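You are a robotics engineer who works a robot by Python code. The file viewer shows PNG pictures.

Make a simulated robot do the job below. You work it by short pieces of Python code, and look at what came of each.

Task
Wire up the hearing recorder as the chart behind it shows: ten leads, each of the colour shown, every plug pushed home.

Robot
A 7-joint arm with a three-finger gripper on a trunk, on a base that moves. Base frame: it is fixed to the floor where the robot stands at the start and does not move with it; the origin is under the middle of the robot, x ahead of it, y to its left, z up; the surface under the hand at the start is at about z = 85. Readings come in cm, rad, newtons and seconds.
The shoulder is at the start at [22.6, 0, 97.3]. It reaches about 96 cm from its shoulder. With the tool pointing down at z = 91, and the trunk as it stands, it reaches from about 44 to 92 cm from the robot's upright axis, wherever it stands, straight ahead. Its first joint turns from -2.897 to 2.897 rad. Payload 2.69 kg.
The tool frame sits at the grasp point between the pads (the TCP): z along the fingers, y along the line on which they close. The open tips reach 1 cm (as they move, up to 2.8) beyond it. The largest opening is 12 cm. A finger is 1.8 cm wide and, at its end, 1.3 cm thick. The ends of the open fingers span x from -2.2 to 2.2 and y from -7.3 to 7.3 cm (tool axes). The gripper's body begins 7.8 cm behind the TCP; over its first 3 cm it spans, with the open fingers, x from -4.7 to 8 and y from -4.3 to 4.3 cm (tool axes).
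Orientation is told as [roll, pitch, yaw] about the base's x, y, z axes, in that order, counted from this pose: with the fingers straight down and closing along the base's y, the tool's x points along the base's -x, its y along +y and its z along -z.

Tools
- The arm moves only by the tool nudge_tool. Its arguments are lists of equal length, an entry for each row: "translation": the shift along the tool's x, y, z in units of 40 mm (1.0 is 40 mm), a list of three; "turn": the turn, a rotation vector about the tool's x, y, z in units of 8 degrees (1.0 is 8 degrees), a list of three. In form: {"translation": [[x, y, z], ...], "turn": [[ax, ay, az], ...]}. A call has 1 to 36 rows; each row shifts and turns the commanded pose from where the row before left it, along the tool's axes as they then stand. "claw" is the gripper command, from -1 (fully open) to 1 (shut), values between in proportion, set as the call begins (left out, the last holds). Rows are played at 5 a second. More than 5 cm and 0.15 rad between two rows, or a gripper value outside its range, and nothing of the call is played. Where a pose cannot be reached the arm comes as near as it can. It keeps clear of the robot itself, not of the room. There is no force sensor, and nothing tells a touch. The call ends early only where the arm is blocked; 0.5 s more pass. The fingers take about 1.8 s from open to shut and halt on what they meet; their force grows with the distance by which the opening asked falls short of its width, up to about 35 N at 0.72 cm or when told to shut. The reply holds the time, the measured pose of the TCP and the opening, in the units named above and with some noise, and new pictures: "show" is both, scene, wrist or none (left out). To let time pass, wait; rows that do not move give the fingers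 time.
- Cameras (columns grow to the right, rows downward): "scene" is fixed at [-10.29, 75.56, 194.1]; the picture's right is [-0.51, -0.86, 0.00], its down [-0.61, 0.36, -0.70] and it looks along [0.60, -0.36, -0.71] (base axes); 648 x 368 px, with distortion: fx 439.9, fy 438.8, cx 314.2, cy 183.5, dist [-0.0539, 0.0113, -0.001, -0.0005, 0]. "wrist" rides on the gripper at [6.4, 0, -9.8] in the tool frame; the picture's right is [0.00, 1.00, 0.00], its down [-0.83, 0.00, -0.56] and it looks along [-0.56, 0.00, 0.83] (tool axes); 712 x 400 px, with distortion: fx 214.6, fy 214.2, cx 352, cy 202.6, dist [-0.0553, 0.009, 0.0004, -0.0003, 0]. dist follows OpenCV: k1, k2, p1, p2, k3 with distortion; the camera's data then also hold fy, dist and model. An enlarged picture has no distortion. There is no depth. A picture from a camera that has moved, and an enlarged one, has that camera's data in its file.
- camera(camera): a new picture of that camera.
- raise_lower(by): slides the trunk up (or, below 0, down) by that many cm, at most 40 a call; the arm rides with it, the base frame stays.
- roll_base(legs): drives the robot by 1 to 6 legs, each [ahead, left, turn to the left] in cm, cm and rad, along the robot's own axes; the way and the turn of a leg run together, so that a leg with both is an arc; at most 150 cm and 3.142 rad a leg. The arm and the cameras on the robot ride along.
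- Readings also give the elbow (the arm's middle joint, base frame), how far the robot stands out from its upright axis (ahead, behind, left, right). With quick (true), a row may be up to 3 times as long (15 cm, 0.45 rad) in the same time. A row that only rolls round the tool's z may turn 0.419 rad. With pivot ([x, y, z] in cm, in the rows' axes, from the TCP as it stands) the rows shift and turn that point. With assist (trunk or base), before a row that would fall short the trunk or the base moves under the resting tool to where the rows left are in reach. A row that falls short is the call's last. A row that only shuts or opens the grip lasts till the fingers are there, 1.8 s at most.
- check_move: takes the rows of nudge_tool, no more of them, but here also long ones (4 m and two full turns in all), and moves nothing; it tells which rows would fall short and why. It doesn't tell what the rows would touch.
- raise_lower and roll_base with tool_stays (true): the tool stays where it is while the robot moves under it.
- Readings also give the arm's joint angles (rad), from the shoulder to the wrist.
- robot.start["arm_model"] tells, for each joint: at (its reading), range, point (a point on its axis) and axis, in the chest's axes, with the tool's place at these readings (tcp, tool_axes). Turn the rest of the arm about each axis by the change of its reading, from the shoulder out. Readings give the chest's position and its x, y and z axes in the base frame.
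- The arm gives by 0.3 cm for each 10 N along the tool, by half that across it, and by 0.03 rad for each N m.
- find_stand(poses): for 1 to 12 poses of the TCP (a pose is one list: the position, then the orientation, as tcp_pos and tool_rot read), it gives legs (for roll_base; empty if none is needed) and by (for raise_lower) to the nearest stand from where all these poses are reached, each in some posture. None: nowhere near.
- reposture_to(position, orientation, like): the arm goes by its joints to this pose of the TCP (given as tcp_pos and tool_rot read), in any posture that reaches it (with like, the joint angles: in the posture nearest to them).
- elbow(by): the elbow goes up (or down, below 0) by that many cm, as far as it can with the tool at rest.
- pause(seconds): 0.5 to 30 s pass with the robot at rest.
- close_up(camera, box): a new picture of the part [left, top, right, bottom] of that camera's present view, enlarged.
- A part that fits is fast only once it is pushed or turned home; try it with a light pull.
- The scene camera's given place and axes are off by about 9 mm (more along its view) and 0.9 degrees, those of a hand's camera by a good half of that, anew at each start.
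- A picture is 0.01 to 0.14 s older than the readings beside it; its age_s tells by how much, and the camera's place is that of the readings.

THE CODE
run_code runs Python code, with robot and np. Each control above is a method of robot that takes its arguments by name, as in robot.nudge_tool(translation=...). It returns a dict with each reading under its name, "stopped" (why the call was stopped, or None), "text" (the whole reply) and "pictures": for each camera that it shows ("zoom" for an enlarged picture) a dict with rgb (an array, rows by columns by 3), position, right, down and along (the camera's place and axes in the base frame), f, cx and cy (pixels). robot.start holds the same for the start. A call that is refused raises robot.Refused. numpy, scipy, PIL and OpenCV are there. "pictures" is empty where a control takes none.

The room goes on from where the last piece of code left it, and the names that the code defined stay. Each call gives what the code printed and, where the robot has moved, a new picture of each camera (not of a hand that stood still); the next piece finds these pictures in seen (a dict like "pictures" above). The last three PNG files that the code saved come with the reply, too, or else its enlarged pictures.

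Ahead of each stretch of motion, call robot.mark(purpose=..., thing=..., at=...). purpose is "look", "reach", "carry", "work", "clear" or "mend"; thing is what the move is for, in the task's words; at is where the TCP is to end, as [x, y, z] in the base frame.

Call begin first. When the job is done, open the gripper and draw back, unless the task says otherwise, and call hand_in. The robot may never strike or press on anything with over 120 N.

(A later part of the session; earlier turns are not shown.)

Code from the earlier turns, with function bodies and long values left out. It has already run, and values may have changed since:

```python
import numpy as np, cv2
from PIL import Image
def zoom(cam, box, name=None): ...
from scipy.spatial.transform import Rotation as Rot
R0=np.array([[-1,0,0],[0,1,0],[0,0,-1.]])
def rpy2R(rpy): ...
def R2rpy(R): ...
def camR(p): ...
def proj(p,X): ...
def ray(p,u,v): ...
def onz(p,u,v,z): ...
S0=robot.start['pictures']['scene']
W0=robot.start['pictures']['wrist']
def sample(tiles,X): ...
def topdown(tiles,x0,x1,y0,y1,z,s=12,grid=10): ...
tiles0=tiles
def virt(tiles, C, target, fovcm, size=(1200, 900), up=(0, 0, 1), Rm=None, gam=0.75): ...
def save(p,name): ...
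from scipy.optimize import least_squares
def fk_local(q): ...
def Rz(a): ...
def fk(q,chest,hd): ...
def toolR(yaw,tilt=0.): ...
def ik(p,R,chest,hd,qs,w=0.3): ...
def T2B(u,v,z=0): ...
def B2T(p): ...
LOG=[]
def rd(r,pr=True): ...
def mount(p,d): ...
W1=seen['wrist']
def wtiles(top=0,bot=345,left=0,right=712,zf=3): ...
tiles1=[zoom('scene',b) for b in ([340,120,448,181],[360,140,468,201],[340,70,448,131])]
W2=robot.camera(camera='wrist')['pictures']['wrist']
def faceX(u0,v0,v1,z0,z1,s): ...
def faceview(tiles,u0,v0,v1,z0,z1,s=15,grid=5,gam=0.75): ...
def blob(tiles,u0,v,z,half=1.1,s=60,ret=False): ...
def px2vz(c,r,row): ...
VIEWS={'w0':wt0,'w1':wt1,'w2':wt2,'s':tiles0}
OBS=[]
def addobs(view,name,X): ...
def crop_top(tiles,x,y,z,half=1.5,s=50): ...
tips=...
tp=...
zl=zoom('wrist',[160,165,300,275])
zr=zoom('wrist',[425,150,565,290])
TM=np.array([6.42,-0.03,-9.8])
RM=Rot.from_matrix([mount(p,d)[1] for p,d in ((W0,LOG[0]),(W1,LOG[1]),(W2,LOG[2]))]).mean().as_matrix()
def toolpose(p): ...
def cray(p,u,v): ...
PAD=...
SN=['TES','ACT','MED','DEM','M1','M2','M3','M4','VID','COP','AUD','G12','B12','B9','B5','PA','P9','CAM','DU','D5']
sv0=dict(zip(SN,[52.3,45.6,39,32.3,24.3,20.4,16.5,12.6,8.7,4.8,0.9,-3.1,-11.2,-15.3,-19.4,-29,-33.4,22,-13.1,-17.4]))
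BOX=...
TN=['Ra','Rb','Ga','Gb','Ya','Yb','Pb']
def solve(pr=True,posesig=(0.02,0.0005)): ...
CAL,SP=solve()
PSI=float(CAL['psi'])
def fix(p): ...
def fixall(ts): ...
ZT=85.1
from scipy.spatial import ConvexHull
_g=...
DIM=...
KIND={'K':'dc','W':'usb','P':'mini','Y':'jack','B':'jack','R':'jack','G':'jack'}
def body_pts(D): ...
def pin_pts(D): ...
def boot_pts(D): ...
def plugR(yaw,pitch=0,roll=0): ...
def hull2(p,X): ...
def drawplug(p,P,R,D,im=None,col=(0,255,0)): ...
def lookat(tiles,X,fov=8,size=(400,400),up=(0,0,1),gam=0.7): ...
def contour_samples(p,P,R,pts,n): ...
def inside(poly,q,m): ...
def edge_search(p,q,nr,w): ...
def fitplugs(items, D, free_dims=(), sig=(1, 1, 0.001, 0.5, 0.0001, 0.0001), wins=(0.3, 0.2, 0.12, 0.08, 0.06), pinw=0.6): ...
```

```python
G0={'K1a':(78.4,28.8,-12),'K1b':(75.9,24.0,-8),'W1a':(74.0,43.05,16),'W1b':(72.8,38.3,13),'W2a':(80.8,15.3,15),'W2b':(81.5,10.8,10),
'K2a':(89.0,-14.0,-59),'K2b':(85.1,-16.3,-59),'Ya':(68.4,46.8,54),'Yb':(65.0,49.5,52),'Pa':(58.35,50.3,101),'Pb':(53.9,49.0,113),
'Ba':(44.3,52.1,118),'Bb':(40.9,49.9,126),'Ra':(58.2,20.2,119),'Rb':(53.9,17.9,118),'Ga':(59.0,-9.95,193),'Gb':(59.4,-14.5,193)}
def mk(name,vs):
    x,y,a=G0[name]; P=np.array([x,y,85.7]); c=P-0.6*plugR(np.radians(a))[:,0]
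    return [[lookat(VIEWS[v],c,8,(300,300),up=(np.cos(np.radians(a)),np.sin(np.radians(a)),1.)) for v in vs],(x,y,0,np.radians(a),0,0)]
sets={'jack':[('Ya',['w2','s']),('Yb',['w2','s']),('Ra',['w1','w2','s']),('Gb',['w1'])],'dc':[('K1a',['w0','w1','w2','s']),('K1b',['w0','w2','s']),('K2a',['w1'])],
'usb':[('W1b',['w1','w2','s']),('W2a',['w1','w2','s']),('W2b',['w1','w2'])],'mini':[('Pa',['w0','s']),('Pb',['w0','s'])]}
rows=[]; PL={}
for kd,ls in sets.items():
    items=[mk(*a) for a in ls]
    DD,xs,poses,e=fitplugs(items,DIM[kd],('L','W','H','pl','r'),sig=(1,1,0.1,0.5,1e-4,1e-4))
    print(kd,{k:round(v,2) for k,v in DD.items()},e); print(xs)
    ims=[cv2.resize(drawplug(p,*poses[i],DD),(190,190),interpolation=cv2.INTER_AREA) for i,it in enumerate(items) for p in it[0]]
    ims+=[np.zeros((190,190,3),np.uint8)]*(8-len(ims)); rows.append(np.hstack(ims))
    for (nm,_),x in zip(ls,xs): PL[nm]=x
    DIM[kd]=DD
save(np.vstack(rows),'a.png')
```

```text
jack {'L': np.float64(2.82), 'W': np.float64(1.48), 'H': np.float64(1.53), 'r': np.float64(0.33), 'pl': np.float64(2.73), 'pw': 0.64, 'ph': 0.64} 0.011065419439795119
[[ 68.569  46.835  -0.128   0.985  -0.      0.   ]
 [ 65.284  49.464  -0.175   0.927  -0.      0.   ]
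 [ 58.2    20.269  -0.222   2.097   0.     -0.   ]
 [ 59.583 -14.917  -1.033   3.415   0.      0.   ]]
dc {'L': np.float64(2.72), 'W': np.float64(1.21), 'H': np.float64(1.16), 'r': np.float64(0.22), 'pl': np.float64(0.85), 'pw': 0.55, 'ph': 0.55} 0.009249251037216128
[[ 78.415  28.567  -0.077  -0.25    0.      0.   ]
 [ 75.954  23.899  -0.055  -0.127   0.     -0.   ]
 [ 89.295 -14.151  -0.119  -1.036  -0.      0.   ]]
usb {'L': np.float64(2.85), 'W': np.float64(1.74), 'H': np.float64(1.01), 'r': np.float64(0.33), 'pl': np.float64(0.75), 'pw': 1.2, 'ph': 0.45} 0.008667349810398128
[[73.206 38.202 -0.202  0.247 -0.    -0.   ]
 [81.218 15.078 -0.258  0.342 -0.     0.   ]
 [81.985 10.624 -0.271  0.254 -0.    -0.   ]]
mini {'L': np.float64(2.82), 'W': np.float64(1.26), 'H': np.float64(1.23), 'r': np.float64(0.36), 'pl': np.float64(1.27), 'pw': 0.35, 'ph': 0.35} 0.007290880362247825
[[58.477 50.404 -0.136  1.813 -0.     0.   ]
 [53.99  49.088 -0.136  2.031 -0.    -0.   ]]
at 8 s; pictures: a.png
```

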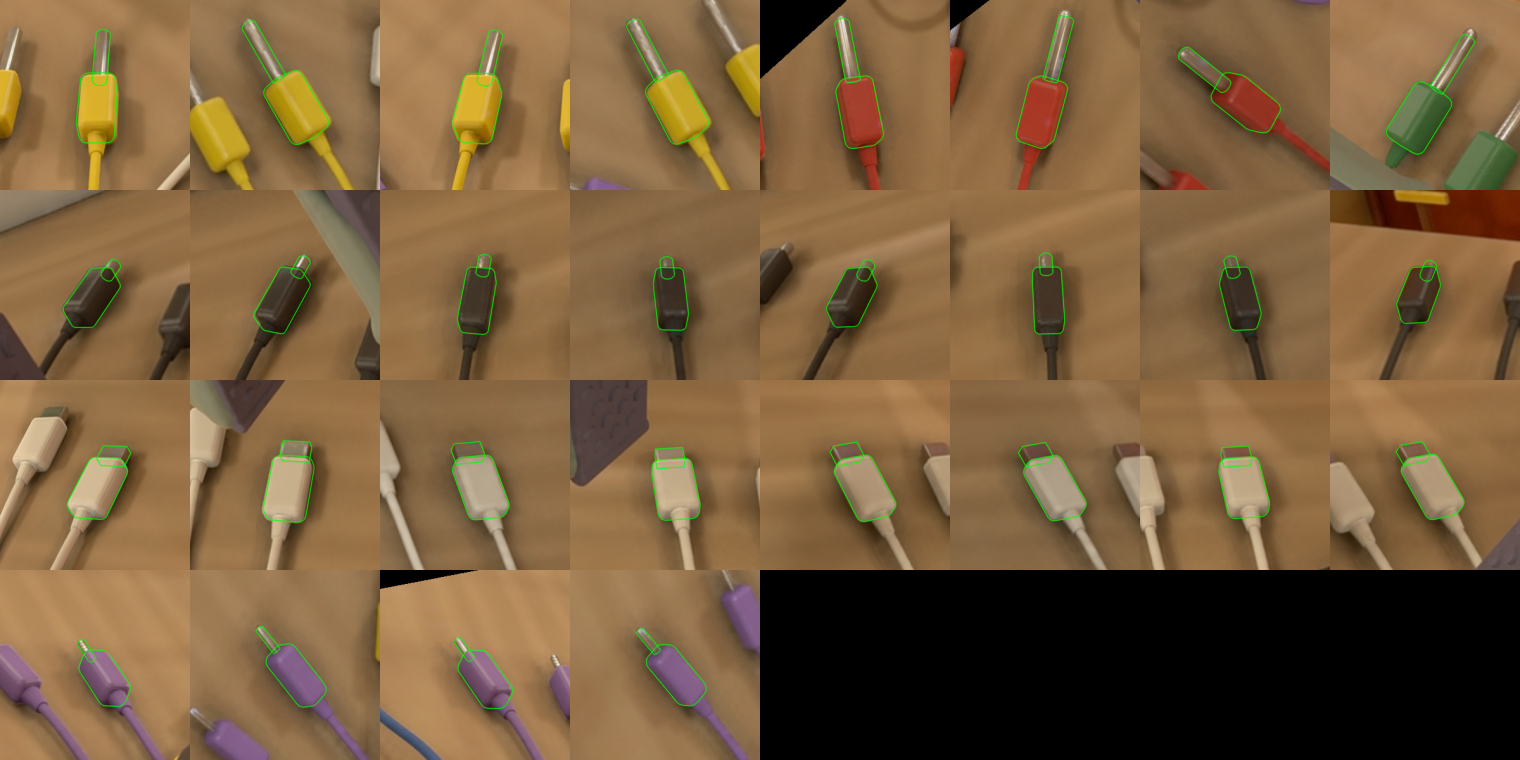

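```python
ZT=84.97
DIM={'jack':dict(L=2.8,W=1.45,H=1.45,r=0.28,pl=2.8,pw=0.635,ph=0.635),'dc':dict(L=2.8,W=1.2,H=1.2,r=0.24,pl=0.92,pw=0.55,ph=0.55),
'mini':dict(L=2.8,W=1.2,H=1.2,r=0.26,pl=1.35,pw=0.35,ph=0.35),'usb':dict(L=2.8,W=1.7,H=0.95,r=0.25,pl=0.85,pw=1.2,ph=0.45)}
def wire(p,im,P,R,lo,hi,col=(0,255,0)):
    c=np.array([[x,y,z] for x in(lo[0],hi[0]) for y in(lo[1],hi[1]) for z in(lo[2],hi[2])]); uv=proj(p,P+c@R.T)
    for i in range(8):
        for b in(1,2,4):
            if not i&b: cv2.line(im,tuple((uv[i]*16).astype(int)),tuple((uv[i|b]*16).astype(int)),col,1,cv2.LINE_AA,4)
    return im
P,R=toolpose(W0); v=lookat(tiles0,P+[0,0,8],26,(700,700)); im=v['rgb'].copy()
wire(v,im,P,R,(-3.0,-4.3,-12.8),(3.0,4.3,-7.8)); wire(v,im,P,R,(-4.7,-1.5,-12.8),(-3.0,1.5,-9.0),(255,255,0)); wire(v,im,P,R,(0.4,6,-3),(2.2,7.3,1),(0,255,255))
P,R=toolpose(W1); v=lookat(tiles1,P+[0,0,6],26,(700,700)); im2=v['rgb'].copy()
wire(v,im2,P,R,(-3.0,-4.3,-12.8),(3.0,4.3,-7.8)); wire(v,im2,P,R,(-0.9,-7.3,-3),(0.9,-6,1),(0,255,255)); wire(v,im2,P,R,(0.4,6,-3),(2.2,7.3,1),(0,255,255))
save(np.hstack([im,im2]),'a.png')
UF=float(CAL['u'][1])
save(faceview(fixall(tiles0+tiles1),UF,-45,60,83,116,14),'b.png')
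```

```text
at 8 s; pictures: a.png, b.png
```

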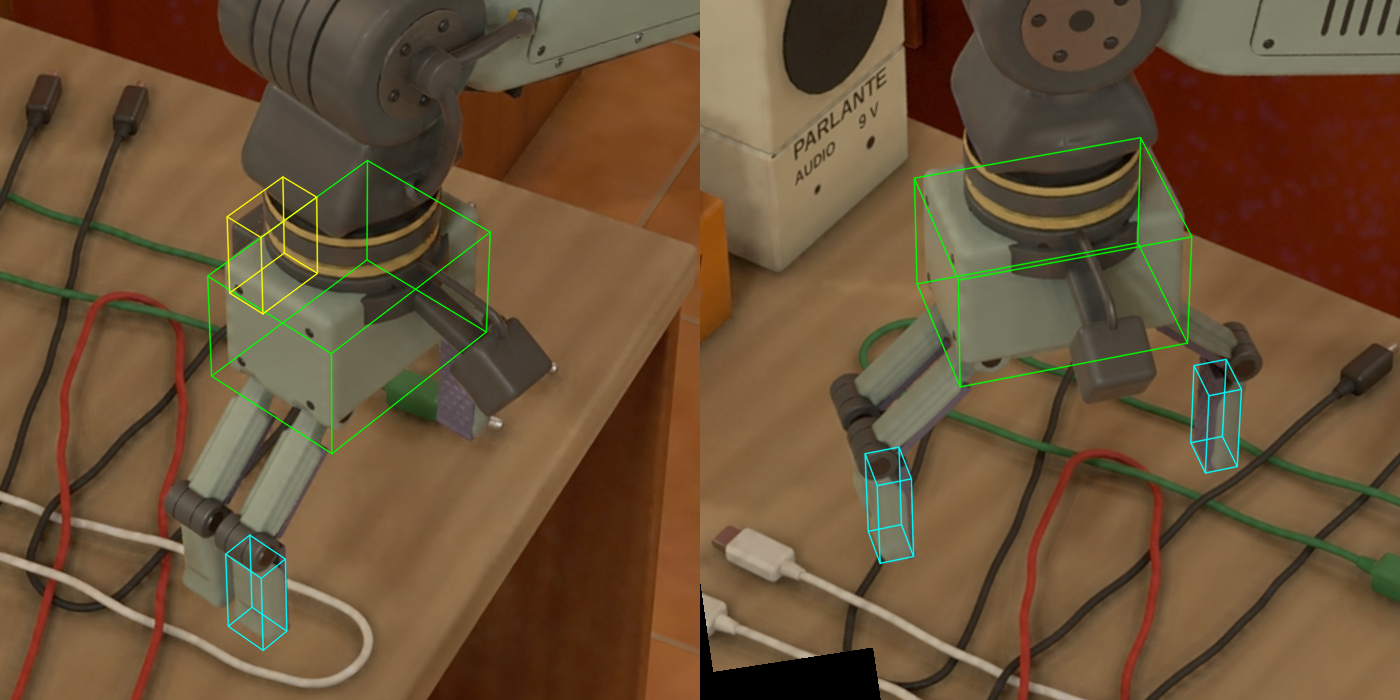

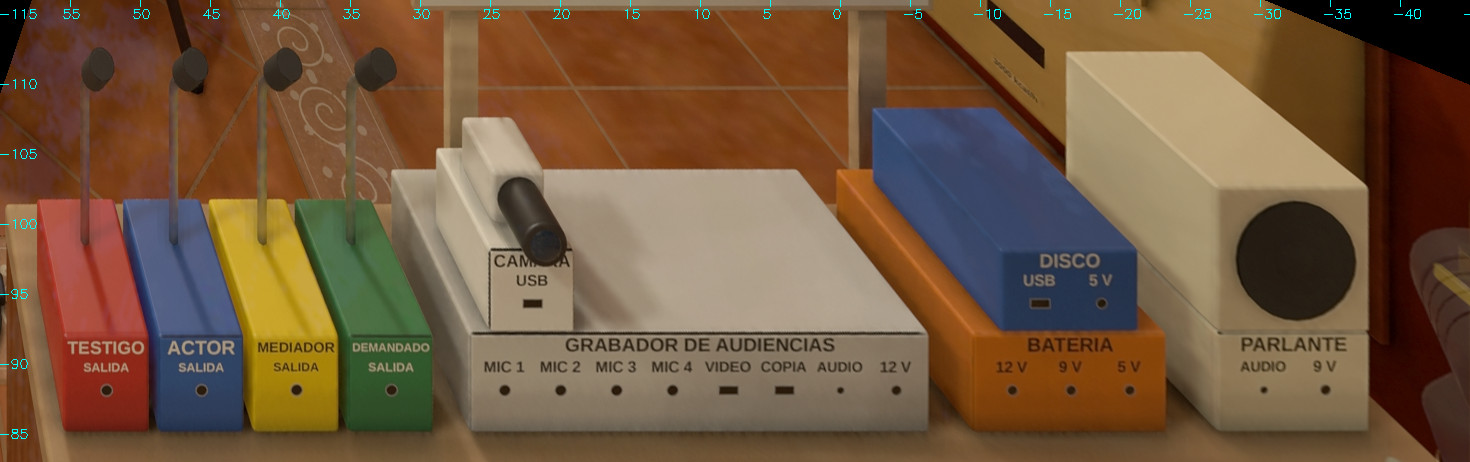

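```python
def poseR(a): return Rz(a[3])@Rot.from_euler('x',a[5]).as_matrix()@Rot.from_euler('y',-a[4]).as_matrix()@R0
def R2a(R,near=0.):
    y,ro,p=Rot.from_matrix(R@R0.T).as_euler('ZXY'); y+=2*np.pi*np.round((near-y)/(2*np.pi)); return np.array([y,-p,ro])
def meas(p=None,near=None):
    p=robot.camera(camera='wrist')['pictures']['wrist'] if p is None else p
    P,R=toolpose(p); return np.r_[P,R2a(R,ST['cmd'][3] if near is None else near)]
ST={'cmd':meas(W2,0.),'off':np.zeros(6),'claw':-1.}
def plan(a0,wps,v=4.0,w=0.135,rnd=3.0,ramp=2.0):
    A=np.array([a0]+[np.array(x,float) for x in wps]); d=np.diff(A,axis=0)
    vs=np.broadcast_to(v,len(d))
    T=np.maximum(np.maximum(np.linalg.norm(d[:,:3],axis=1)/vs,np.linalg.norm(d[:,3:],axis=1)/w),1e-4); cum=np.r_[0,np.cumsum(T)]
    ramp=min(ramp,max(cum[-1],0.3)); n=int(np.ceil(cum[-1]+ramp-0.05)); n=max(n,1); k=(n-ramp)/cum[-1] if n>ramp else 1/cum[-1]; cum=cum*k
    ts=np.arange(1,n+1)[:,None]-np.linspace(0,min(ramp,n-cum[-1]),21)[None]
    return np.stack([np.interp(ts,cum,A[:,j]).mean(1) for j in range(6)],1)
def torows(a0,path):
    tr=[];tu=[];P=a0[:3];R=poseR(a0)
    for a in path:
        Rn=poseR(a); tr.append((R.T@(a[:3]-P)/4).tolist()); tu.append((Rot.from_matrix(R.T@Rn).as_rotvec()/np.radians(8)).tolist()); P=a[:3];R=Rn
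    return tr,tu
def w2c(w): return float(np.clip(1-w/6,-1,1))
def play(path,width=None,free=True,pr=True,**kw):
    path=np.array(path)
    for i in range(0,len(path),36):
        seg=path[i:i+36]; tr,tu=torows(ST['cmd'],seg); args=dict(translation=tr,turn=tu,**kw)
        if width is not None and i==0: args['claw']=w2c(width); ST['claw']=args['claw']
        r=robot.nudge_tool(**args); rd(r,False); ST['cmd']=seg[-1].copy(); ST['last']=r
        if r['stopped']: print('STOPPED',r['text']); break
    m=meas(); ST['meas']=m; e=m-ST['cmd']
    if pr: print('t %.1f rows %d w %.2f meas'%(r['time_s'],len(path),r['width']),m,'err',e.round(3),'q',np.round(r['joint angles'],2),'elb',np.round(r['elbow']))
    extra=[l for l in r['text'].split('\n') if l.split(':')[0] not in r]
    if extra: print(extra)
    if r['stopped']: raise RuntimeError('stopped')
    if free: ST['off']=e
    return r
def go(wps,width=None,free=True,useoff=True,lead=0,**kw):
    off=ST['off'] if useoff else 0
    path=plan(ST['cmd'],[np.array(a,float)-off for a in wps],**kw)
    if lead: path=np.vstack([np.tile(ST['cmd'],(lead,1)),path])
    return play(path,width,free)
def chk(wps,**kw):
    tr,tu=torows(ST['cmd'],plan(ST['cmd'],wps,**kw)[:36]); print(robot.check_move(translation=tr,turn=tu)['text'])
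TIP=2.8
def grasp_pose(px,kind,tilt=0.,d=2.3,clear=0.12):
    # px: plug (x,y,dz,yaw,..); middle of the finger ends sits d behind the body's front
    ax=plugR(px[3])[:,0]; c=np.array([px[0],px[1],ZT+clear+2.2*abs(np.sin(tilt))])-d*ax
    a=np.r_[0,0,0,px[3],tilt,0]; a[:3]=c-TIP*poseR(a)[:,2]; return a
def up(a,h): b=np.array(a,float); b[2]+=h; return b
g=grasp_pose(PL['K1a'],'dc'); print(g, ST['cmd'])
chk([up(g,3.5)])
robot.mark(purpose='reach',thing='black lead, first plug',at=g[:3].tolist())
r=go([up(g,3.5)],width=3.2,v=2.5)
```

```text
[76.187 29.137 87.89  -0.25   0.     0.   ] [ 67.084  26.736 101.919  -0.181   0.001  -0.   ]
every row is in reach
t 9.7 rows 8 w 3.26 meas [76.165 29.213 91.355 -0.25   0.002  0.002] err [-0.022  0.076 -0.035 -0.     0.002  0.002] q [ 0.71  1.92 -1.43  1.67  1.93 -1.67  1.51] elb [ 62.  -4. 110.]
at 10 s; pictures: scene, wrist
```

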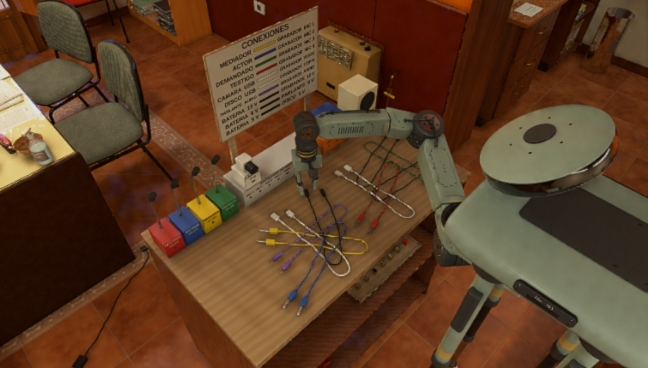

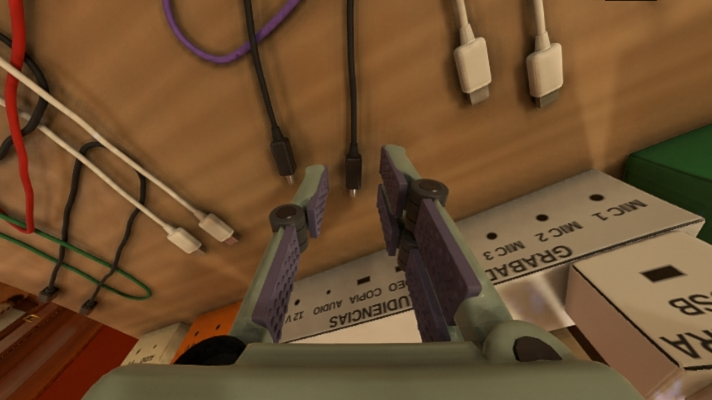

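```python
def wz(X,zf=6,cam='wrist',base=None):
    p=fix(base if base is not None else robot.camera(camera=cam)['pictures'][cam]); u,v=proj(p,np.array(X)); H,W=p['rgb'].shape[:2]; w=W/zf; h=H/zf
    l=int(np.clip(u-w/2,0,W-w-1)); t=int(np.clip(v-h/2,0,H-h-1)); return zoom(cam,[l,t,l+int(w)+1,t+int(h)+1])
def sockobs(vname,names,tiles=None,show=True,half=0.9):
    base=robot.camera(camera='wrist')['pictures']['wrist']; ims=[]; VIEWS.setdefault(vname,[base])
    for k in names:
        t=wz(SP[k],5,base=base); s=B2T(SP[k]); o,im=blob([fix(t)],s[0],s[1],s[2],half=half,ret=True)
        tf=fix(t); d=camR(tf).T@(T2B(s[0],o[0],o[1])-tf['position']); OBS.append((vname,k,d/np.linalg.norm(d)))
        print(k,'dv %.3f dz %.3f size %.2f %.2f'%(o[0]-s[1],o[1]-s[2],o[2],o[3])); ims.append(im)
    return np.hstack(ims)
im=sockobs('w3',['M1','M2','M3','VID','AUD','G12','CAM']); save(im,'a.png')
zf3=zoom('wrist',[290,130,430,260]); save(cv2.resize(zf3['rgb'],None,fx=2,fy=2,interpolation=cv2.INTER_CUBIC),'b.png')
base=robot.camera(camera='wrist')['pictures']['wrist']
VIEWS['w3']=[base]; W3T={k:wz([*G0[k][:2],85.6],4,base=base) for k in ('K1a','K1b','W1a','W1b','W2a','W2b')}
```

```text
M1 dv -0.000 dz 0.003 size 0.78 0.75
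M2 dv 0.008 dz -0.013 size 0.77 0.75
M3 dv 0.018 dz -0.026 size 0.78 0.77
VID dv 0.219 dz -0.309 size 0.50 1.33
AUD dv -0.001 dz -0.089 size 0.47 0.47
G12 dv -0.010 dz -0.100 size 0.67 0.65
CAM dv -0.013 dz -0.017 size 1.37 0.62
at 10 s; pictures: a.png, b.png
```

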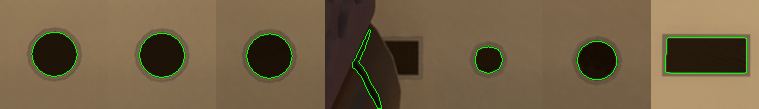

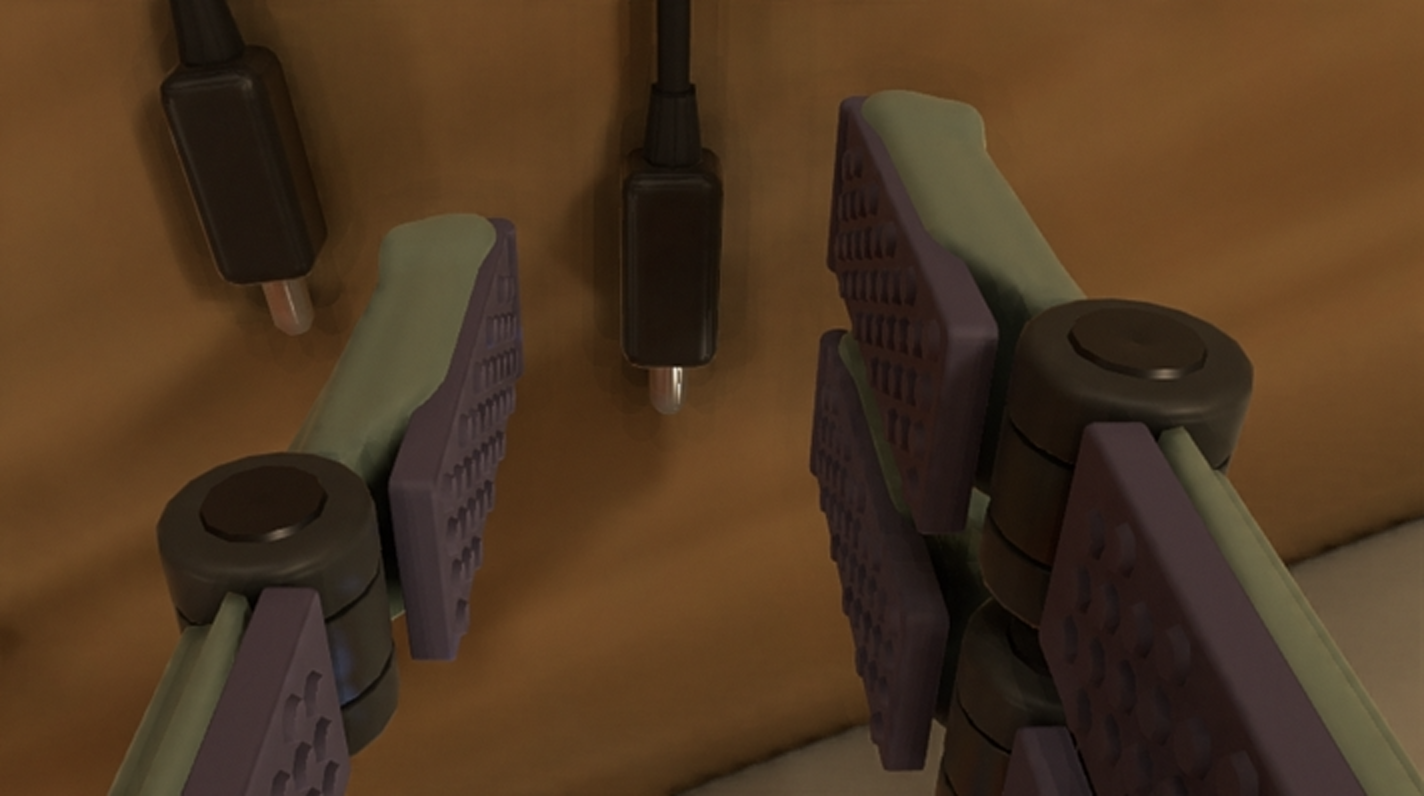

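```python
OBS[:]=[o for o in OBS if not(o[0]=='w3' and o[1]=='VID')]
CAL,SP=solve(); PSI=float(CAL['psi']); UF=float(CAL['u'][1])
def camtool(): return TM+RM@CAL['mt'], RM@Rot.from_rotvec(CAL['mr']).as_matrix()
C,Rc=camtool(); print('cam in tool',C)
for (u,v),x in (((515,224),.85),((523,362),-.85),((839,100),2.15),((827,265),.45),((819,335),-.45),((810,468),-2.15)):
    d=Rc@cray(zf3,u/2-.25,v/2-.25); print(x,C+d*(x-C[0])/d[0], C+d*(2.7-C[2])/d[2])
for d,X in PAD:
    dd=Rc@d; print(X, C+dd*(X[0]-C[0])/dd[0])
def mk2(name,vs):
    x=PL[name]; P=np.array([x[0],x[1],85.6]); a=x[3]; c=P-0.9*plugR(a)[:,0]; u_=(np.cos(a),np.sin(a),1.)
    return [[lookat([W3T[name]] if v=='w3' else VIEWS[v],c,6,(300,300),up=u_) for v in vs],(x[0],x[1],0,a,0,0)]
rows=[]
for kd,ls in (('dc',[('K1a',['w3','w1','w2','s']),('K1b',['w3','w0','w2','s'])]),('usb',[('W1b',['w3','w1','w2','s']),('W2a',['w3','w1','w2','s'])])):
    items=[mk2(*a) for a in ls]
    DD,xs,poses,e=fitplugs(items,DIM[kd],('L','W','H','pl','r'),sig=(1,1,0.1,0.5,1e-4,1e-4),wins=(0.2,0.12,0.08,0.05,0.05))
    print(kd,{k:round(float(v),2) for k,v in DD.items()},e); print(xs)
    rows.append(np.hstack([cv2.resize(drawplug(p,*poses[i],DD),(190,190),interpolation=cv2.INTER_AREA) for i,it in enumerate(items) for p in it[0]]))
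    for (nm,_),x in zip(ls,xs): PL[nm]=x
save(np.vstack(rows),'a.png')
```

```text
cost 23.641246616759418 n 300
mt [-0.314 -0.17   0.148] +- [0.059 0.05  0.111]
mr [-0.003  0.01  -0.003] +- [0.001 0.001 0.001]
st [-1.034 -0.535  0.492] +- [0.275 0.209 0.305]
sr [-0.016 -0.018 -0.013] +- [0.002 0.002 0.001]
psi 0.2598 +- 0.0015
u [91.495 91.505 91.516 91.531 91.515 91.529] +- [0.08  0.078 0.079 0.08  0.079 0.084]
z [88.109 94.304 94.306] +- [0.108 0.107 0.111]
{'TES': 52.52, 'ACT': 45.74, 'MED': 38.94, 'DEM': 32.15, 'M1': 24.06, 'M2': 20.06, 'M3': 16.06, 'M4': 12.06, 'VID': 8.07, 'COP': 4.07, 'AUD': 0.08, 'G12': -3.92, 'B12': -12.22, 'B9': -16.41, 'B5': -20.61, 'PA': -30.2, 'P9': -34.6, 'CAM': 22.06, 'DU': -14.23, 'D5': -18.62}
tipz [85.692 85.715 85.733 85.699 85.753 85.717 85.592]
dv {'w0': [0.001, -0.019, -0.001, 0.0, 0.0, -0.0], 'w1': [-0.024, 0.023, 0.004, 0.0, 0.0, 0.001], 'w2': [0.019, 0.001, -0.016, 0.0, 0.0, -0.001], 'w3': [0.002, -0.003, 0.013, -0.001, -0.0, 0.001]}
worst [('pad', (-0.85, -6, 1), np.float64(0.148)), ('pad', (0.85, -6, 1), np.float64(0.135)), ('pad', (-0.45, 6, 1), np.float64(0.113)), ('pad', (2.15, 6, 1), np.float64(0.081)), ('pad', (0.45, 6, 1), np.float64(0.057)), ('pad', (-2.15, 6, 1), np.float64(0.02)), ('w2', 'ACT', np.float64(0.017)), ('s', 'MED', np.float64(0.016)), ('w0', 'ACT', np.float64(0.014)), ('w3', 'G12', np.float64(0.014)), ('w3', 'AUD', np.float64(0.013)), ('w1', 'M4', np.float64(0.011))]
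cam in tool [ 6.478 -0.344 -9.583]
0.85 [ 0.85  -1.738  2.872] [ 0.928 -1.719  2.7  ]
-0.85 [-0.85  -1.742  2.943] [-0.708 -1.715  2.7  ]
2.15 [2.15  1.54  3.021] [2.26  1.492 2.7  ]
0.45 [0.45  1.536 2.791] [0.495 1.522 2.7  ]
-0.45 [-0.45   1.534  2.896] [-0.341  1.505  2.7  ]
-2.15 [-2.15   1.552  2.773] [-2.099  1.541  2.7  ]
(0.85, -6, 1) [ 0.85  -6.148  0.994]
(-0.85, -6, 1) [-0.85  -6.124  0.918]
(2.15, 6, 1) [2.15  6.081 1.208]
(0.45, 6, 1) [0.45  6.02  1.105]
(-0.45, 6, 1) [-0.45   6.151  1.156]
(-2.15, 6, 1) [-2.15   5.987  1.017]
dc {'L': 2.7, 'W': 1.23, 'H': 1.19, 'r': 0.24, 'pl': 0.87, 'pw': 0.55, 'ph': 0.55} 0.009644594772193364
[[78.48  28.562 -0.069 -0.253 -0.    -0.   ]
 [75.938 23.918  0.034 -0.126  0.    -0.   ]]
usb {'L': 2.81, 'W': 1.72, 'H': 1.04, 'r': 0.31, 'pl': 0.79, 'pw': 1.2, 'ph': 0.45} 0.009528639742983411
[[73.117 38.236 -0.054  0.247 -0.     0.   ]
 [81.179 15.077 -0.182  0.343 -0.    -0.   ]]
at 10 s; pictures: a.png
```

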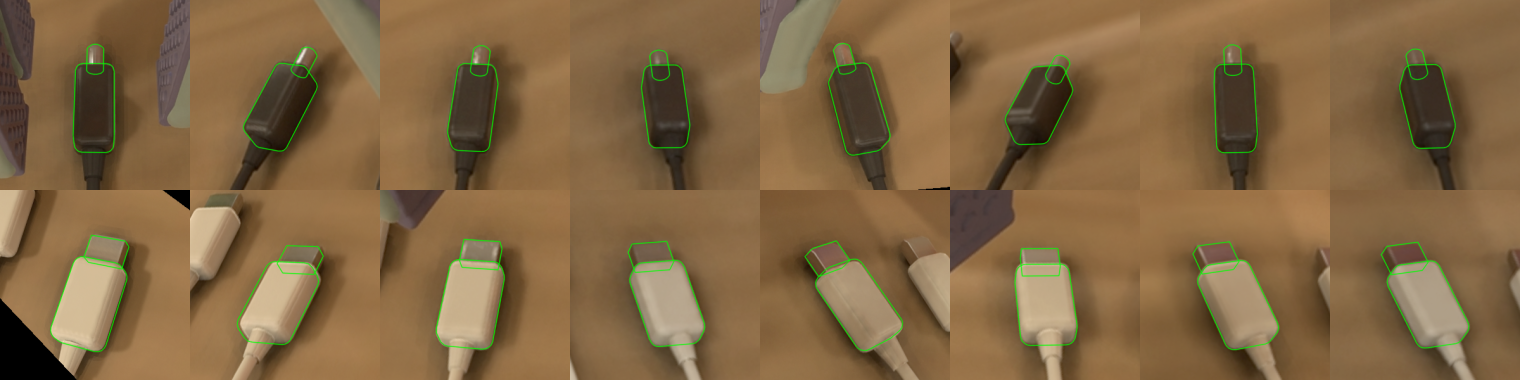

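```python
PAD=[(d,(X[0],6.08*np.sign(X[1]),1.0)) for d,X in PAD[:6]]
for (u,v),x,y in (((515,224),.85,-1),((523,362),-.85,-1),((839,100),2.15,1),((827,265),.45,1),((819,335),-.45,1),((810,468),-2.15,1)):
    PAD+= [(cray(zf3,u/2-.25,v/2-.25),(x,1.64*y,2.8))]*12
CAL,SP=solve(); PSI=float(CAL['psi']); UF=float(CAL['u'][1]); print(camtool()[0])
DIM['dc'].update(L=2.72,pl=0.9)
items=[mk2('K1a',['w3','w1','w2','s']),mk2('K1b',['w3','w0','w2','s'])]
DD,xs,poses,e=fitplugs(items,DIM['dc'],(),sig=(1,1,0.1,0.5,1e-4,1e-4),wins=(0.2,0.12,0.08,0.05,0.05)); print(xs,e)
PL['K1a'],PL['K1b']=xs
DD,xs,poses,e=fitplugs([mk2('K1a',['w3'])],DIM['dc'],(),sig=(1,1,1e-3,0.5,1e-4,1e-4),wins=(0.2,0.12,0.08,0.05,0.05)); print(xs,e)
print(grasp_pose(PL['K1a'],'dc'),ST['meas'])
```

```text
cost 27.93501196831415 n 516
mt [-0.218 -0.134  0.122] +- [0.018 0.021 0.071]
mr [-0.003  0.01  -0.003] +- [0.001 0.001 0.001]
st [-1.033 -0.453  0.561] +- [0.266 0.207 0.299]
sr [-0.016 -0.018 -0.013] +- [0.002 0.002 0.001]
psi 0.2597 +- 0.0015
u [91.556 91.567 91.578 91.594 91.577 91.591] +- [0.051 0.047 0.048 0.05  0.049 0.054]
z [88.142 94.339 94.341] +- [0.072 0.07  0.075]
{'TES': 52.62, 'ACT': 45.83, 'MED': 39.03, 'DEM': 32.24, 'M1': 24.15, 'M2': 20.15, 'M3': 16.15, 'M4': 12.15, 'VID': 8.15, 'COP': 4.16, 'AUD': 0.16, 'G12': -3.84, 'B12': -12.14, 'B9': -16.33, 'B5': -20.53, 'PA': -30.12, 'P9': -34.52, 'CAM': 22.14, 'DU': -14.15, 'D5': -18.54}
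tipz [85.723 85.749 85.762 85.727 85.786 85.75  85.628]
dv {'w0': [0.006, -0.022, -0.0, 0.0, 0.0, -0.001], 'w1': [-0.036, 0.025, 0.005, 0.0, 0.0, 0.001], 'w2': [0.022, 0.0, -0.016, 0.0, 0.0, -0.001], 'w3': [0.003, -0.002, 0.01, -0.001, -0.0, 0.001]}
worst [('pad', (-0.45, np.float64(6.08), 1.0), np.float64(0.113)), ('pad', (-0.85, np.float64(-6.08), 1.0), np.float64(0.082)), ('pad', (2.15, 1.64, 2.8), np.float64(0.054)), ('pad', (2.15, 1.64, 2.8), np.float64(0.054)), ('pad', (2.15, 1.64, 2.8), np.float64(0.054)), ('pad', (2.15, 1.64, 2.8), np.float64(0.054)), ('pad', (2.15, 1.64, 2.8), np.float64(0.054)), ('pad', (2.15, 1.64, 2.8), np.float64(0.054)), ('pad', (2.15, 1.64, 2.8), np.float64(0.054)), ('pad', (2.15, 1.64, 2.8), np.float64(0.054)), ('pad', (2.15, 1.64, 2.8), np.float64(0.054)), ('pad', (2.15, 1.64, 2.8), np.float64(0.054))]
[ 6.463 -0.248 -9.624]
[[78.532 28.627 -0.049 -0.271 -0.    -0.   ]
 [75.977 24.012  0.06  -0.122 -0.    -0.   ]] 0.011071020365815842
[[78.468 28.686 -0.    -0.261  0.    -0.   ]] 0.010267287991771566
[76.315 29.242 87.89  -0.271  0.     0.   ] [76.165 29.213 91.355 -0.25   0.002  0.002]
at 10 s; pictures: none, as the robot has not moved
```

```python
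ZT=85.0
it=[mk2('K1b',['w3','w2','s'])]
DD,xs,poses,e=fitplugs(it,DIM['dc'],(),sig=(1,1,1e-3,0.5,1e-4,1e-4),wins=(0.2,0.12,0.08,0.05,0.05)); print(xs,e); PL['K1b']=xs[0]
g=grasp_pose(PL['K1b'],'dc',d=2.28,clear=0.15); print(g)
robot.mark(purpose='reach',thing='black lead, first plug',at=g[:3].tolist())
r=go([up(g,2.6),g],v=[2.5,1.2],ramp=1.6)
```

```text
[[76.004 23.993 -0.    -0.124  0.     0.   ]] 0.008718729199143047
[73.742 24.275 87.95  -0.124  0.     0.   ]
t 11.3 rows 6 w 3.26 meas [73.955 24.077 87.933 -0.13   0.002 -0.003] err [ 0.192 -0.121 -0.052 -0.006  0.004 -0.001] q [ 0.87  1.86 -1.41  1.86  1.9  -1.64  1.41] elb [ 61.  -9. 108.]
at 11 s; pictures: scene, wrist
```

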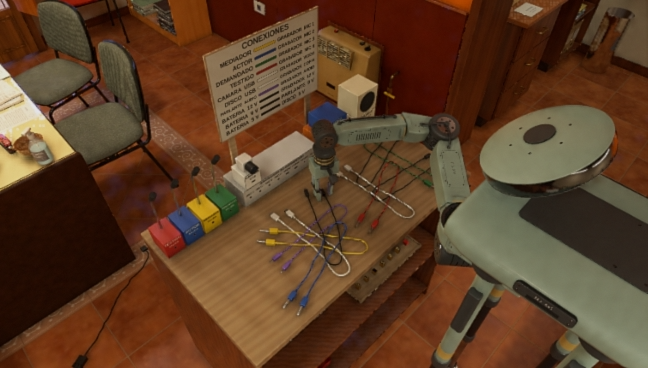

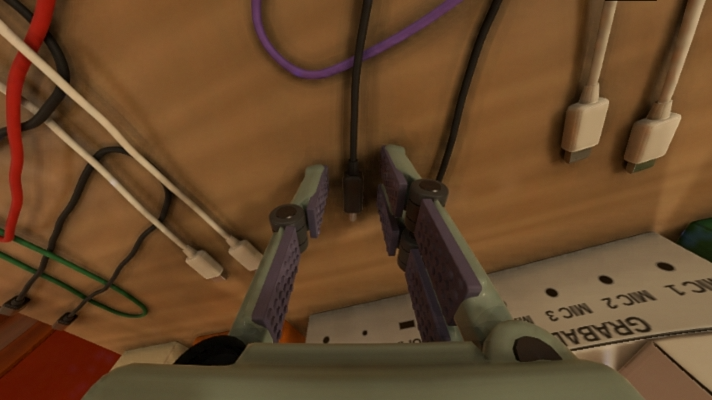

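```python
def plugview(P,yaw,kind,base=None,fov=6,size=360):
    D=DIM[kind]; c=np.array(P)+(D['pl']-D['L'])/2*plugR(yaw)[:,0]
    t=wz(c,4.5,base=base); return lookat([t],c,fov+(2 if kind=='jack' else 0),(size,size),up=(np.cos(yaw),np.sin(yaw),1.))
def intool(P,R,a):
    Rt=poseR(a); return Rt.T@(P-a[:3]), Rt.T@R
def tablefit(name,show='a.png',wins=(0.3,0.2,0.12,0.08,0.05,0.05),extra=[]):
    kind=KIND[name[0]]; x=PL[name]; v=plugview([x[0],x[1],ZT+DIM[kind]['H']/2],x[3],kind)
    DD,xs,poses,e=fitplugs([[[v]+extra,(x[0],x[1],0,x[3],0,0)]],DIM[kind],(),sig=(1,1,1e-3,0.5,1e-4,1e-4),wins=wins)
    print(name,'moved',(xs[0]-x)[[0,1,3]],'res %.3f'%e); PL[name]=xs[0]
    if show: save(np.hstack([drawplug(p,*poses[0],DD) for p in [v]+extra]),show)
    return poses[0]
P,R=tablefit('K1b'); print(intool(P,R,ST['meas']))
g=grasp_pose(PL['K1b'],'dc',d=2.3,clear=0.13); print(g-ST['meas'])
r=play([g-ST['off']])
print(intool(P,R,ST['meas'])[0])
```

```text
K1b moved [ 0.098 -0.229 -0.018] res 0.013
(array([-2.165, -0.026,  2.337]), array([[-1.   , -0.012, -0.002],
       [-0.012,  1.   , -0.003],
       [ 0.002, -0.003, -1.   ]]))
[-0.13   0.012 -0.003 -0.012 -0.002  0.003]
t 11.9 rows 1 w 3.26 meas [73.793 24.135 88.013 -0.138 -0.007  0.001] err [ 0.159 -0.075  0.031 -0.002 -0.003 -0.   ] q [ 0.87  1.86 -1.41  1.86  1.9  -1.64  1.42] elb [ 61.  -9. 108.]
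[-2.357 -0.051  2.396]
at 12 s; pictures: scene, wrist, a.png
```

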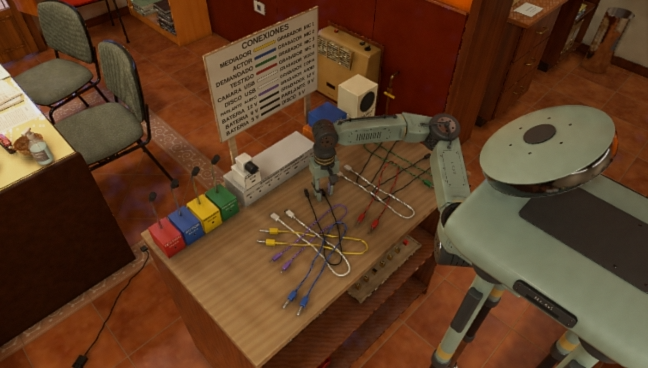

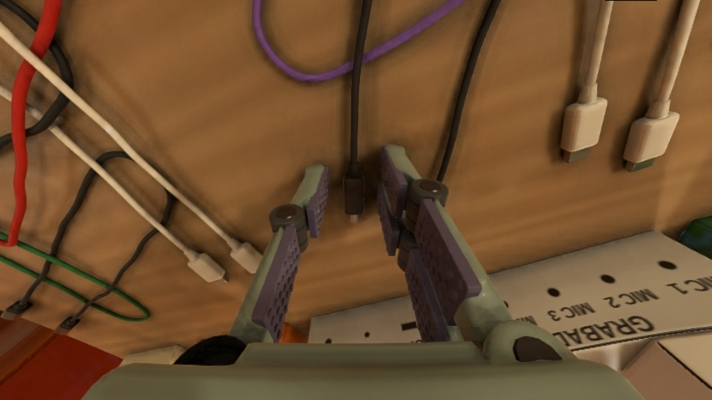

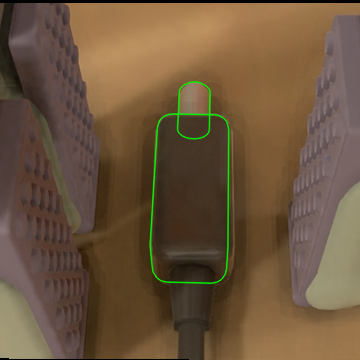

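```python
im=sockobs('w4',['M1','M2','M3','COP','AUD','G12']); save(im,'b.png')
P,R=tablefit('K1b'); print(intool(P,R,ST['meas']))
for d in LOG[-3:]:
    ch=np.array(d['chest position']); hd=np.arctan2(d['chest axes'][0][1],d['chest axes'][0][0])
    pp,RR,_=fk(np.array(d['joint angles']),ch,hd); print(d['tcp_pos'],d['tool_rot'],'fk',pp,R2a(RR),'chest',ch,hd,d['robot x, y, heading'])
print(ST['cmd'])
```

```text
M1 dv -0.121 dz -0.001 size 0.78 0.75
M2 dv -0.124 dz 0.004 size 0.77 0.77
M3 dv -0.125 dz 0.012 size 0.77 0.75
COP dv -0.127 dz 0.033 size 1.33 0.58
AUD dv -0.111 dz 0.037 size 0.47 0.45
G12 dv -0.087 dz -0.027 size 0.65 0.48
K1b moved [ 0.029  0.107 -0.001] res 0.009
(array([-2.37 ,  0.058,  2.396]), array([[-1.   , -0.005,  0.007],
       [-0.005,  1.   ,  0.001],
       [-0.007,  0.001, -1.   ]]))
[76.44, 29.15, 91.32] [0.0, -0.005, -0.249] fk [76.434 29.182 91.362] [-0.249  0.005 -0.   ] chest [20.75  5.41 97.31] 0.2535163425510572 [8.53, 1.95, 0.249]
[74.02, 24.2, 88.11] [-0.003, -0.002, -0.13] fk [74.069 24.439 87.945] [-0.128  0.002 -0.002] chest [20.77  5.49 97.15] 0.2535163425510572 [8.53, 1.95, 0.249]
[73.86, 24.17, 88.1] [0.0, 0.006, -0.141] fk [73.959 24.307 87.967] [-0.139 -0.006  0.   ] chest [20.78  5.48 97.15] 0.2535163425510572 [8.53, 1.95, 0.249]
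[73.633 24.21  87.982 -0.136 -0.004  0.001]
at 12 s; pictures: b.png, a.png
```

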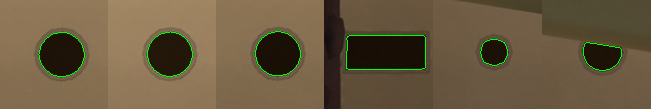

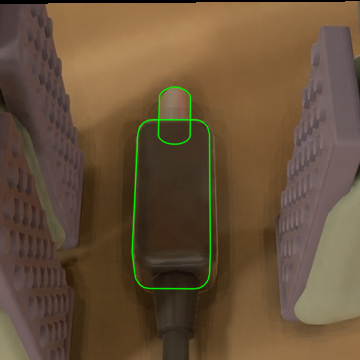

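```python
OBS[:]=[o for o in OBS if not(o[0]=='w4' and o[1]=='G12')]
CAL,SP=solve(posesig=(0.08,0.0015)); PSI=float(CAL['psi']); UF=float(CAL['u'][1]); print(camtool()[0])
FS=40
def facepatch(tiles,u,v,z,hw,hh,s=FS):
    vs=v+hw-np.arange(int(round(2*hw*s))+1)/s; zs=z+hh-np.arange(int(round(2*hh*s))+1)/s
    X=np.stack(np.broadcast_arrays(u,vs[None,:],zs[:,None]),-1)@Rz(PSI).T
    return sample(tiles,X)
def gray(im,sg): return cv2.GaussianBlur(im.astype(np.float32).mean(2),(0,0),sg)
def buildref():
    F={}; ts=fixall(tiles0)
    for k in SN:
        u,v,z=B2T(SP[k]); dz=1.7 if z<90 else 1.65
        F[k]=(u,v,z,0.9 if k in('VID','COP','CAM','DU') else 0.6,0.6)
        F[k+'_l']=(u,v,z+dz,1.25 if k not in('G12','B12','B9','B5','P9','D5') else 1.0,0.55)
        if z<90 and k not in('M1','M2','G12','B12','B5','PA'): F[k+'_t']=(u,v,z+3.25,1.3,0.55)
    return {k:(f,gray(facepatch(ts,*f),0.8)) for k,f in F.items()}
REF=buildref(); DONE=set()
def cover(base,Xs,zf=3.6):
    H,W=base['rgb'].shape[:2]; w=int(W/zf); h=int(H/zf); tl=[]; p=fix(base); asg=[]
    for X in Xs:
        uv=proj(p,X); lo=uv.min(0)-3; hi=uv.max(0)+3
        for j,(b,t) in enumerate(tl):
            if lo[0]>b[0]+6 and lo[1]>b[1]+4 and hi[0]<b[2]-6 and hi[1]<b[3]-4: asg.append(j); break
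        else:
            c=(lo+hi)/2; l=int(np.clip(c[0]-w/2,0,W-w)); t=int(np.clip(c[1]-h/2,0,H-h)); b=[l,t,l+w,t+h]; tl.append((b,fix(zoom('wrist',b)))); asg.append(len(tl)-1)
    return [tl[j][1] for j in asg]
LOC={'dP':np.zeros(3),'dR':np.eye(3),'key':None}
_fix0=fix
def fix(p):
    if p.get('fixed'): return p
    q=_fix0(p)
    if LOC['key'] is not None and np.allclose(p['position'],LOC['key'],atol=1e-6):
        R=LOC['dR']@camR(q); q.update(position=q['position']+LOC['dP'],right=R[:,0],down=R[:,1],along=R[:,2])
    return q
def locate(maxd=32,pr=True):
    base=robot.camera(camera='wrist')['pictures']['wrist']; LOC['key']=None; p=fix(base); ks=[];Xs=[]
    for k,(f,g) in REF.items():
        if k in DONE: continue
        u,v,z,hw,hh=f; X=np.array([T2B(u,v+a*(hw+.4),z+b*(hh+.4)) for a in(-1,1) for b in(-1,1)]); e=X.mean(0)-p['position']
        if np.linalg.norm(e)>maxd or e@p['along']<0.35*np.linalg.norm(e): continue
        uv=proj(p,X)
        if uv[:,0].min()<8 or uv[:,0].max()>704 or uv[:,1].min()<6 or uv[:,1].max()>362: continue
        ks.append(k);Xs.append(X)
    M=[]
    for k,t in zip(ks,cover(base,Xs)):
        (u,v,z,hw,hh),g=REF[k]; m=0.4; c=cv2.matchTemplate(gray(facepatch([t],u,v,z,hw+m,hh+m),1.6),g,cv2.TM_CCOEFF_NORMED)
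        i,j=np.unravel_index(c.argmax(),c.shape)
        if c[i,j]<0.9 or min(i,j)==0 or i==c.shape[0]-1 or j==c.shape[1]-1: continue
        di=0.5*(c[i-1,j]-c[i+1,j])/(c[i-1,j]-2*c[i,j]+c[i+1,j]); dj=0.5*(c[i,j-1]-c[i,j+1])/(c[i,j-1]-2*c[i,j]+c[i,j+1])
        Y=T2B(u,v+m-(j+dj)/FS,z+m-(i+di)/FS); d=Y-p['position']; M.append((k,T2B(u,v,z),d/np.linalg.norm(d)))
    x=np.zeros(6); rms=0; sd=np.ones(6)*.12
    if M:
        X=np.array([m[1] for m in M]); Dd=np.array([m[2] for m in M])
        def res(x): return np.r_[np.cross(X-p['position']-x[:3],Dd@Rot.from_rotvec(x[3:]).as_matrix().T).ravel()/0.012,x[:3]/0.12,x[3:]/0.002]
        s=least_squares(res,x,loss='soft_l1',x_scale=[.1]*3+[.002]*3); x=s.x; rms=np.sqrt(np.mean(s.fun[:-6]**2))*0.012; sd=np.sqrt(np.diag(np.linalg.inv(s.jac.T@s.jac)))
    LOC.update(dP=x[:3],dR=Rot.from_rotvec(x[3:]).as_matrix(),key=base['position'].copy(),M=M,base=base)
    q=fix(base); C,Rc=camtool(); Rt=camR(q)@Rc.T; a=np.r_[q['position']-Rt@C,R2a(Rt,ST['cmd'][3])]; ST['loc']=a
    if pr: print('loc n=%d rms %.3f d'%(len(M),rms),B2T(x[:3]),x[3:].round(4),'sd',sd[:3].round(2),'| tool',a,'-cmd',(a-ST['cmd']))
    return a
a=locate(); print([m[0] for m in LOC['M']])
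P,R=tablefit('K1b'); print(intool(P,R,a))
save(plugview(P,PL['K1b'][3],'dc',size=700),'b.png')
```

```text
cost 14.189032686118903 n 537
mt [-0.185 -0.133  0.165] +- [0.029 0.035 0.073]
mr [-0.002  0.008 -0.001] +- [0.002 0.002 0.002]
st [-0.726 -0.108  0.362] +- [0.376 0.306 0.377]
sr [-0.015 -0.015 -0.01 ] +- [0.002 0.003 0.002]
psi 0.2569 +- 0.0027
u [91.585 91.576 91.573 91.584 91.587 91.582] +- [0.096 0.094 0.094 0.095 0.094 0.096]
z [88.104 94.295 94.305] +- [0.1   0.094 0.097]
{'TES': 52.73, 'ACT': 45.95, 'MED': 39.16, 'DEM': 32.37, 'M1': 24.29, 'M2': 20.29, 'M3': 16.3, 'M4': 12.3, 'VID': 8.3, 'COP': 4.3, 'AUD': 0.31, 'G12': -3.69, 'B12': -11.98, 'B9': -16.18, 'B5': -20.37, 'PA': -29.97, 'P9': -34.38, 'CAM': 22.29, 'DU': -13.99, 'D5': -18.38}
tipz [85.7   85.711 85.753 85.718 85.756 85.72  85.592]
dv {'w0': [0.017, -0.024, 0.001, 0.001, 0.0, 0.0], 'w1': [-0.084, 0.05, 0.016, -0.0, 0.0, 0.001], 'w2': [0.065, -0.021, -0.023, 0.0, 0.0, -0.001], 'w3': [0.031, -0.055, 0.014, -0.002, -0.001, 0.001], 'w4': [-0.03, 0.053, -0.01, 0.001, 0.0, -0.0]}
worst [('pad', (-0.45, np.float64(6.08), 1.0), np.float64(0.089)), ('pad', (-0.85, np.float64(-6.08), 1.0), np.float64(0.065)), ('pad', (-2.15, 1.64, 2.8), np.float64(0.049)), ('pad', (-2.15, 1.64, 2.8), np.float64(0.049)), ('pad', (-2.15, 1.64, 2.8), np.float64(0.049)), ('pad', (-2.15, 1.64, 2.8), np.float64(0.049)), ('pad', (-2.15, 1.64, 2.8), np.float64(0.049)), ('pad', (-2.15, 1.64, 2.8), np.float64(0.049)), ('pad', (-2.15, 1.64, 2.8), np.float64(0.049)), ('pad', (-2.15, 1.64, 2.8), np.float64(0.049)), ('pad', (-2.15, 1.64, 2.8), np.float64(0.049)), ('pad', (-2.15, 1.64, 2.8), np.float64(0.049))]
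[ 6.438 -0.215 -9.589]
loc n=7 rms 0.016 d [-0.065  0.118  0.02 ] [ 0.001  0.    -0.002] sd [0.04 0.06 0.04] | tool [73.695 24.232 88.03  -0.14  -0.008  0.002] -cmd [ 0.062  0.022  0.048 -0.004 -0.003  0.001]
['M2', 'M2_l', 'M3', 'M3_l', 'M3_t', 'COP', 'AUD']
K1b moved [-0.097  0.099 -0.002] res 0.010
(array([-2.372,  0.061,  2.411]), array([[-1.   , -0.005,  0.008],
       [-0.005,  1.   ,  0.002],
       [-0.008,  0.002, -1.   ]]))
at 12 s; pictures: a.png, b.png
```

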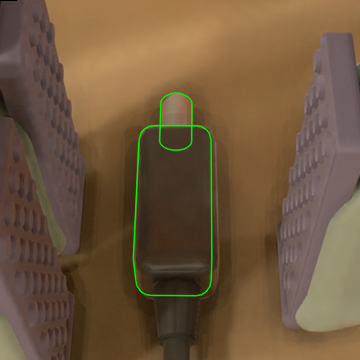

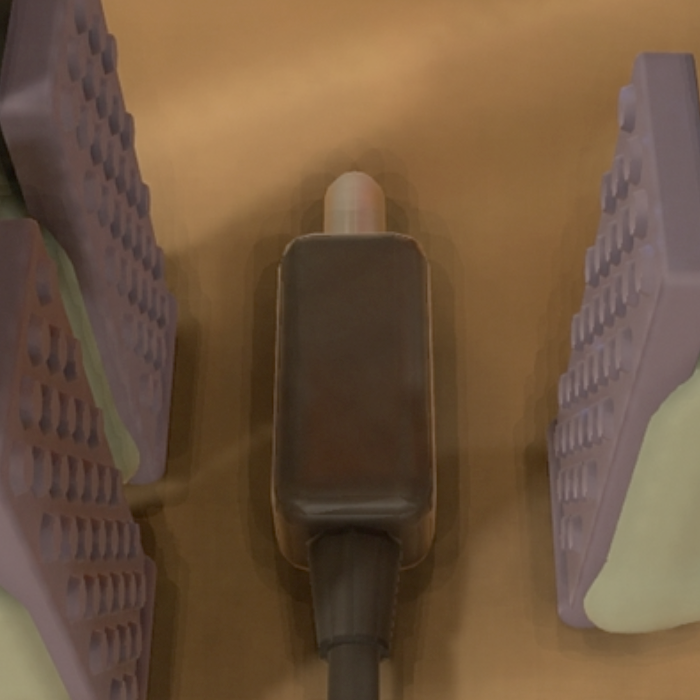

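```python
DIM['dc'].update(W=1.28,H=1.28,ch=0.13,pl=0.95)
ST['off']=np.zeros(6)
def grip(width=0.):
    r=robot.nudge_tool(translation=[[0,0,0]],turn=[[0,0,0]],claw=w2c(width)); rd(r,False); ST['last']=r; print('t',r['time_s'],'width',r['width'],r['stopped']); return r
grip(0.)
a=locate()
P,R=tablefit('K1b'); print(intool(P,R,a))
save(plugview(P,PL['K1b'][3],'dc',size=700),'b.png')
```

```text
t 12.9 width 1.31 None
loc n=7 rms 0.014 d [-0.068  0.05   0.009] [ 0.002  0.    -0.   ] sd [0.03 0.04 0.04] | tool [73.691 24.194 88.018 -0.138 -0.008  0.003] -cmd [ 0.057 -0.016  0.036 -0.002 -0.004  0.002]
K1b moved [-0.054 -0.121 -0.013] res 0.010
(array([-2.334, -0.034,  2.36 ]), array([[-1.   , -0.02 ,  0.008],
       [-0.02 ,  1.   ,  0.003],
       [-0.008,  0.003, -1.   ]]))
at 13 s; pictures: scene, wrist, a.png, b.png
```

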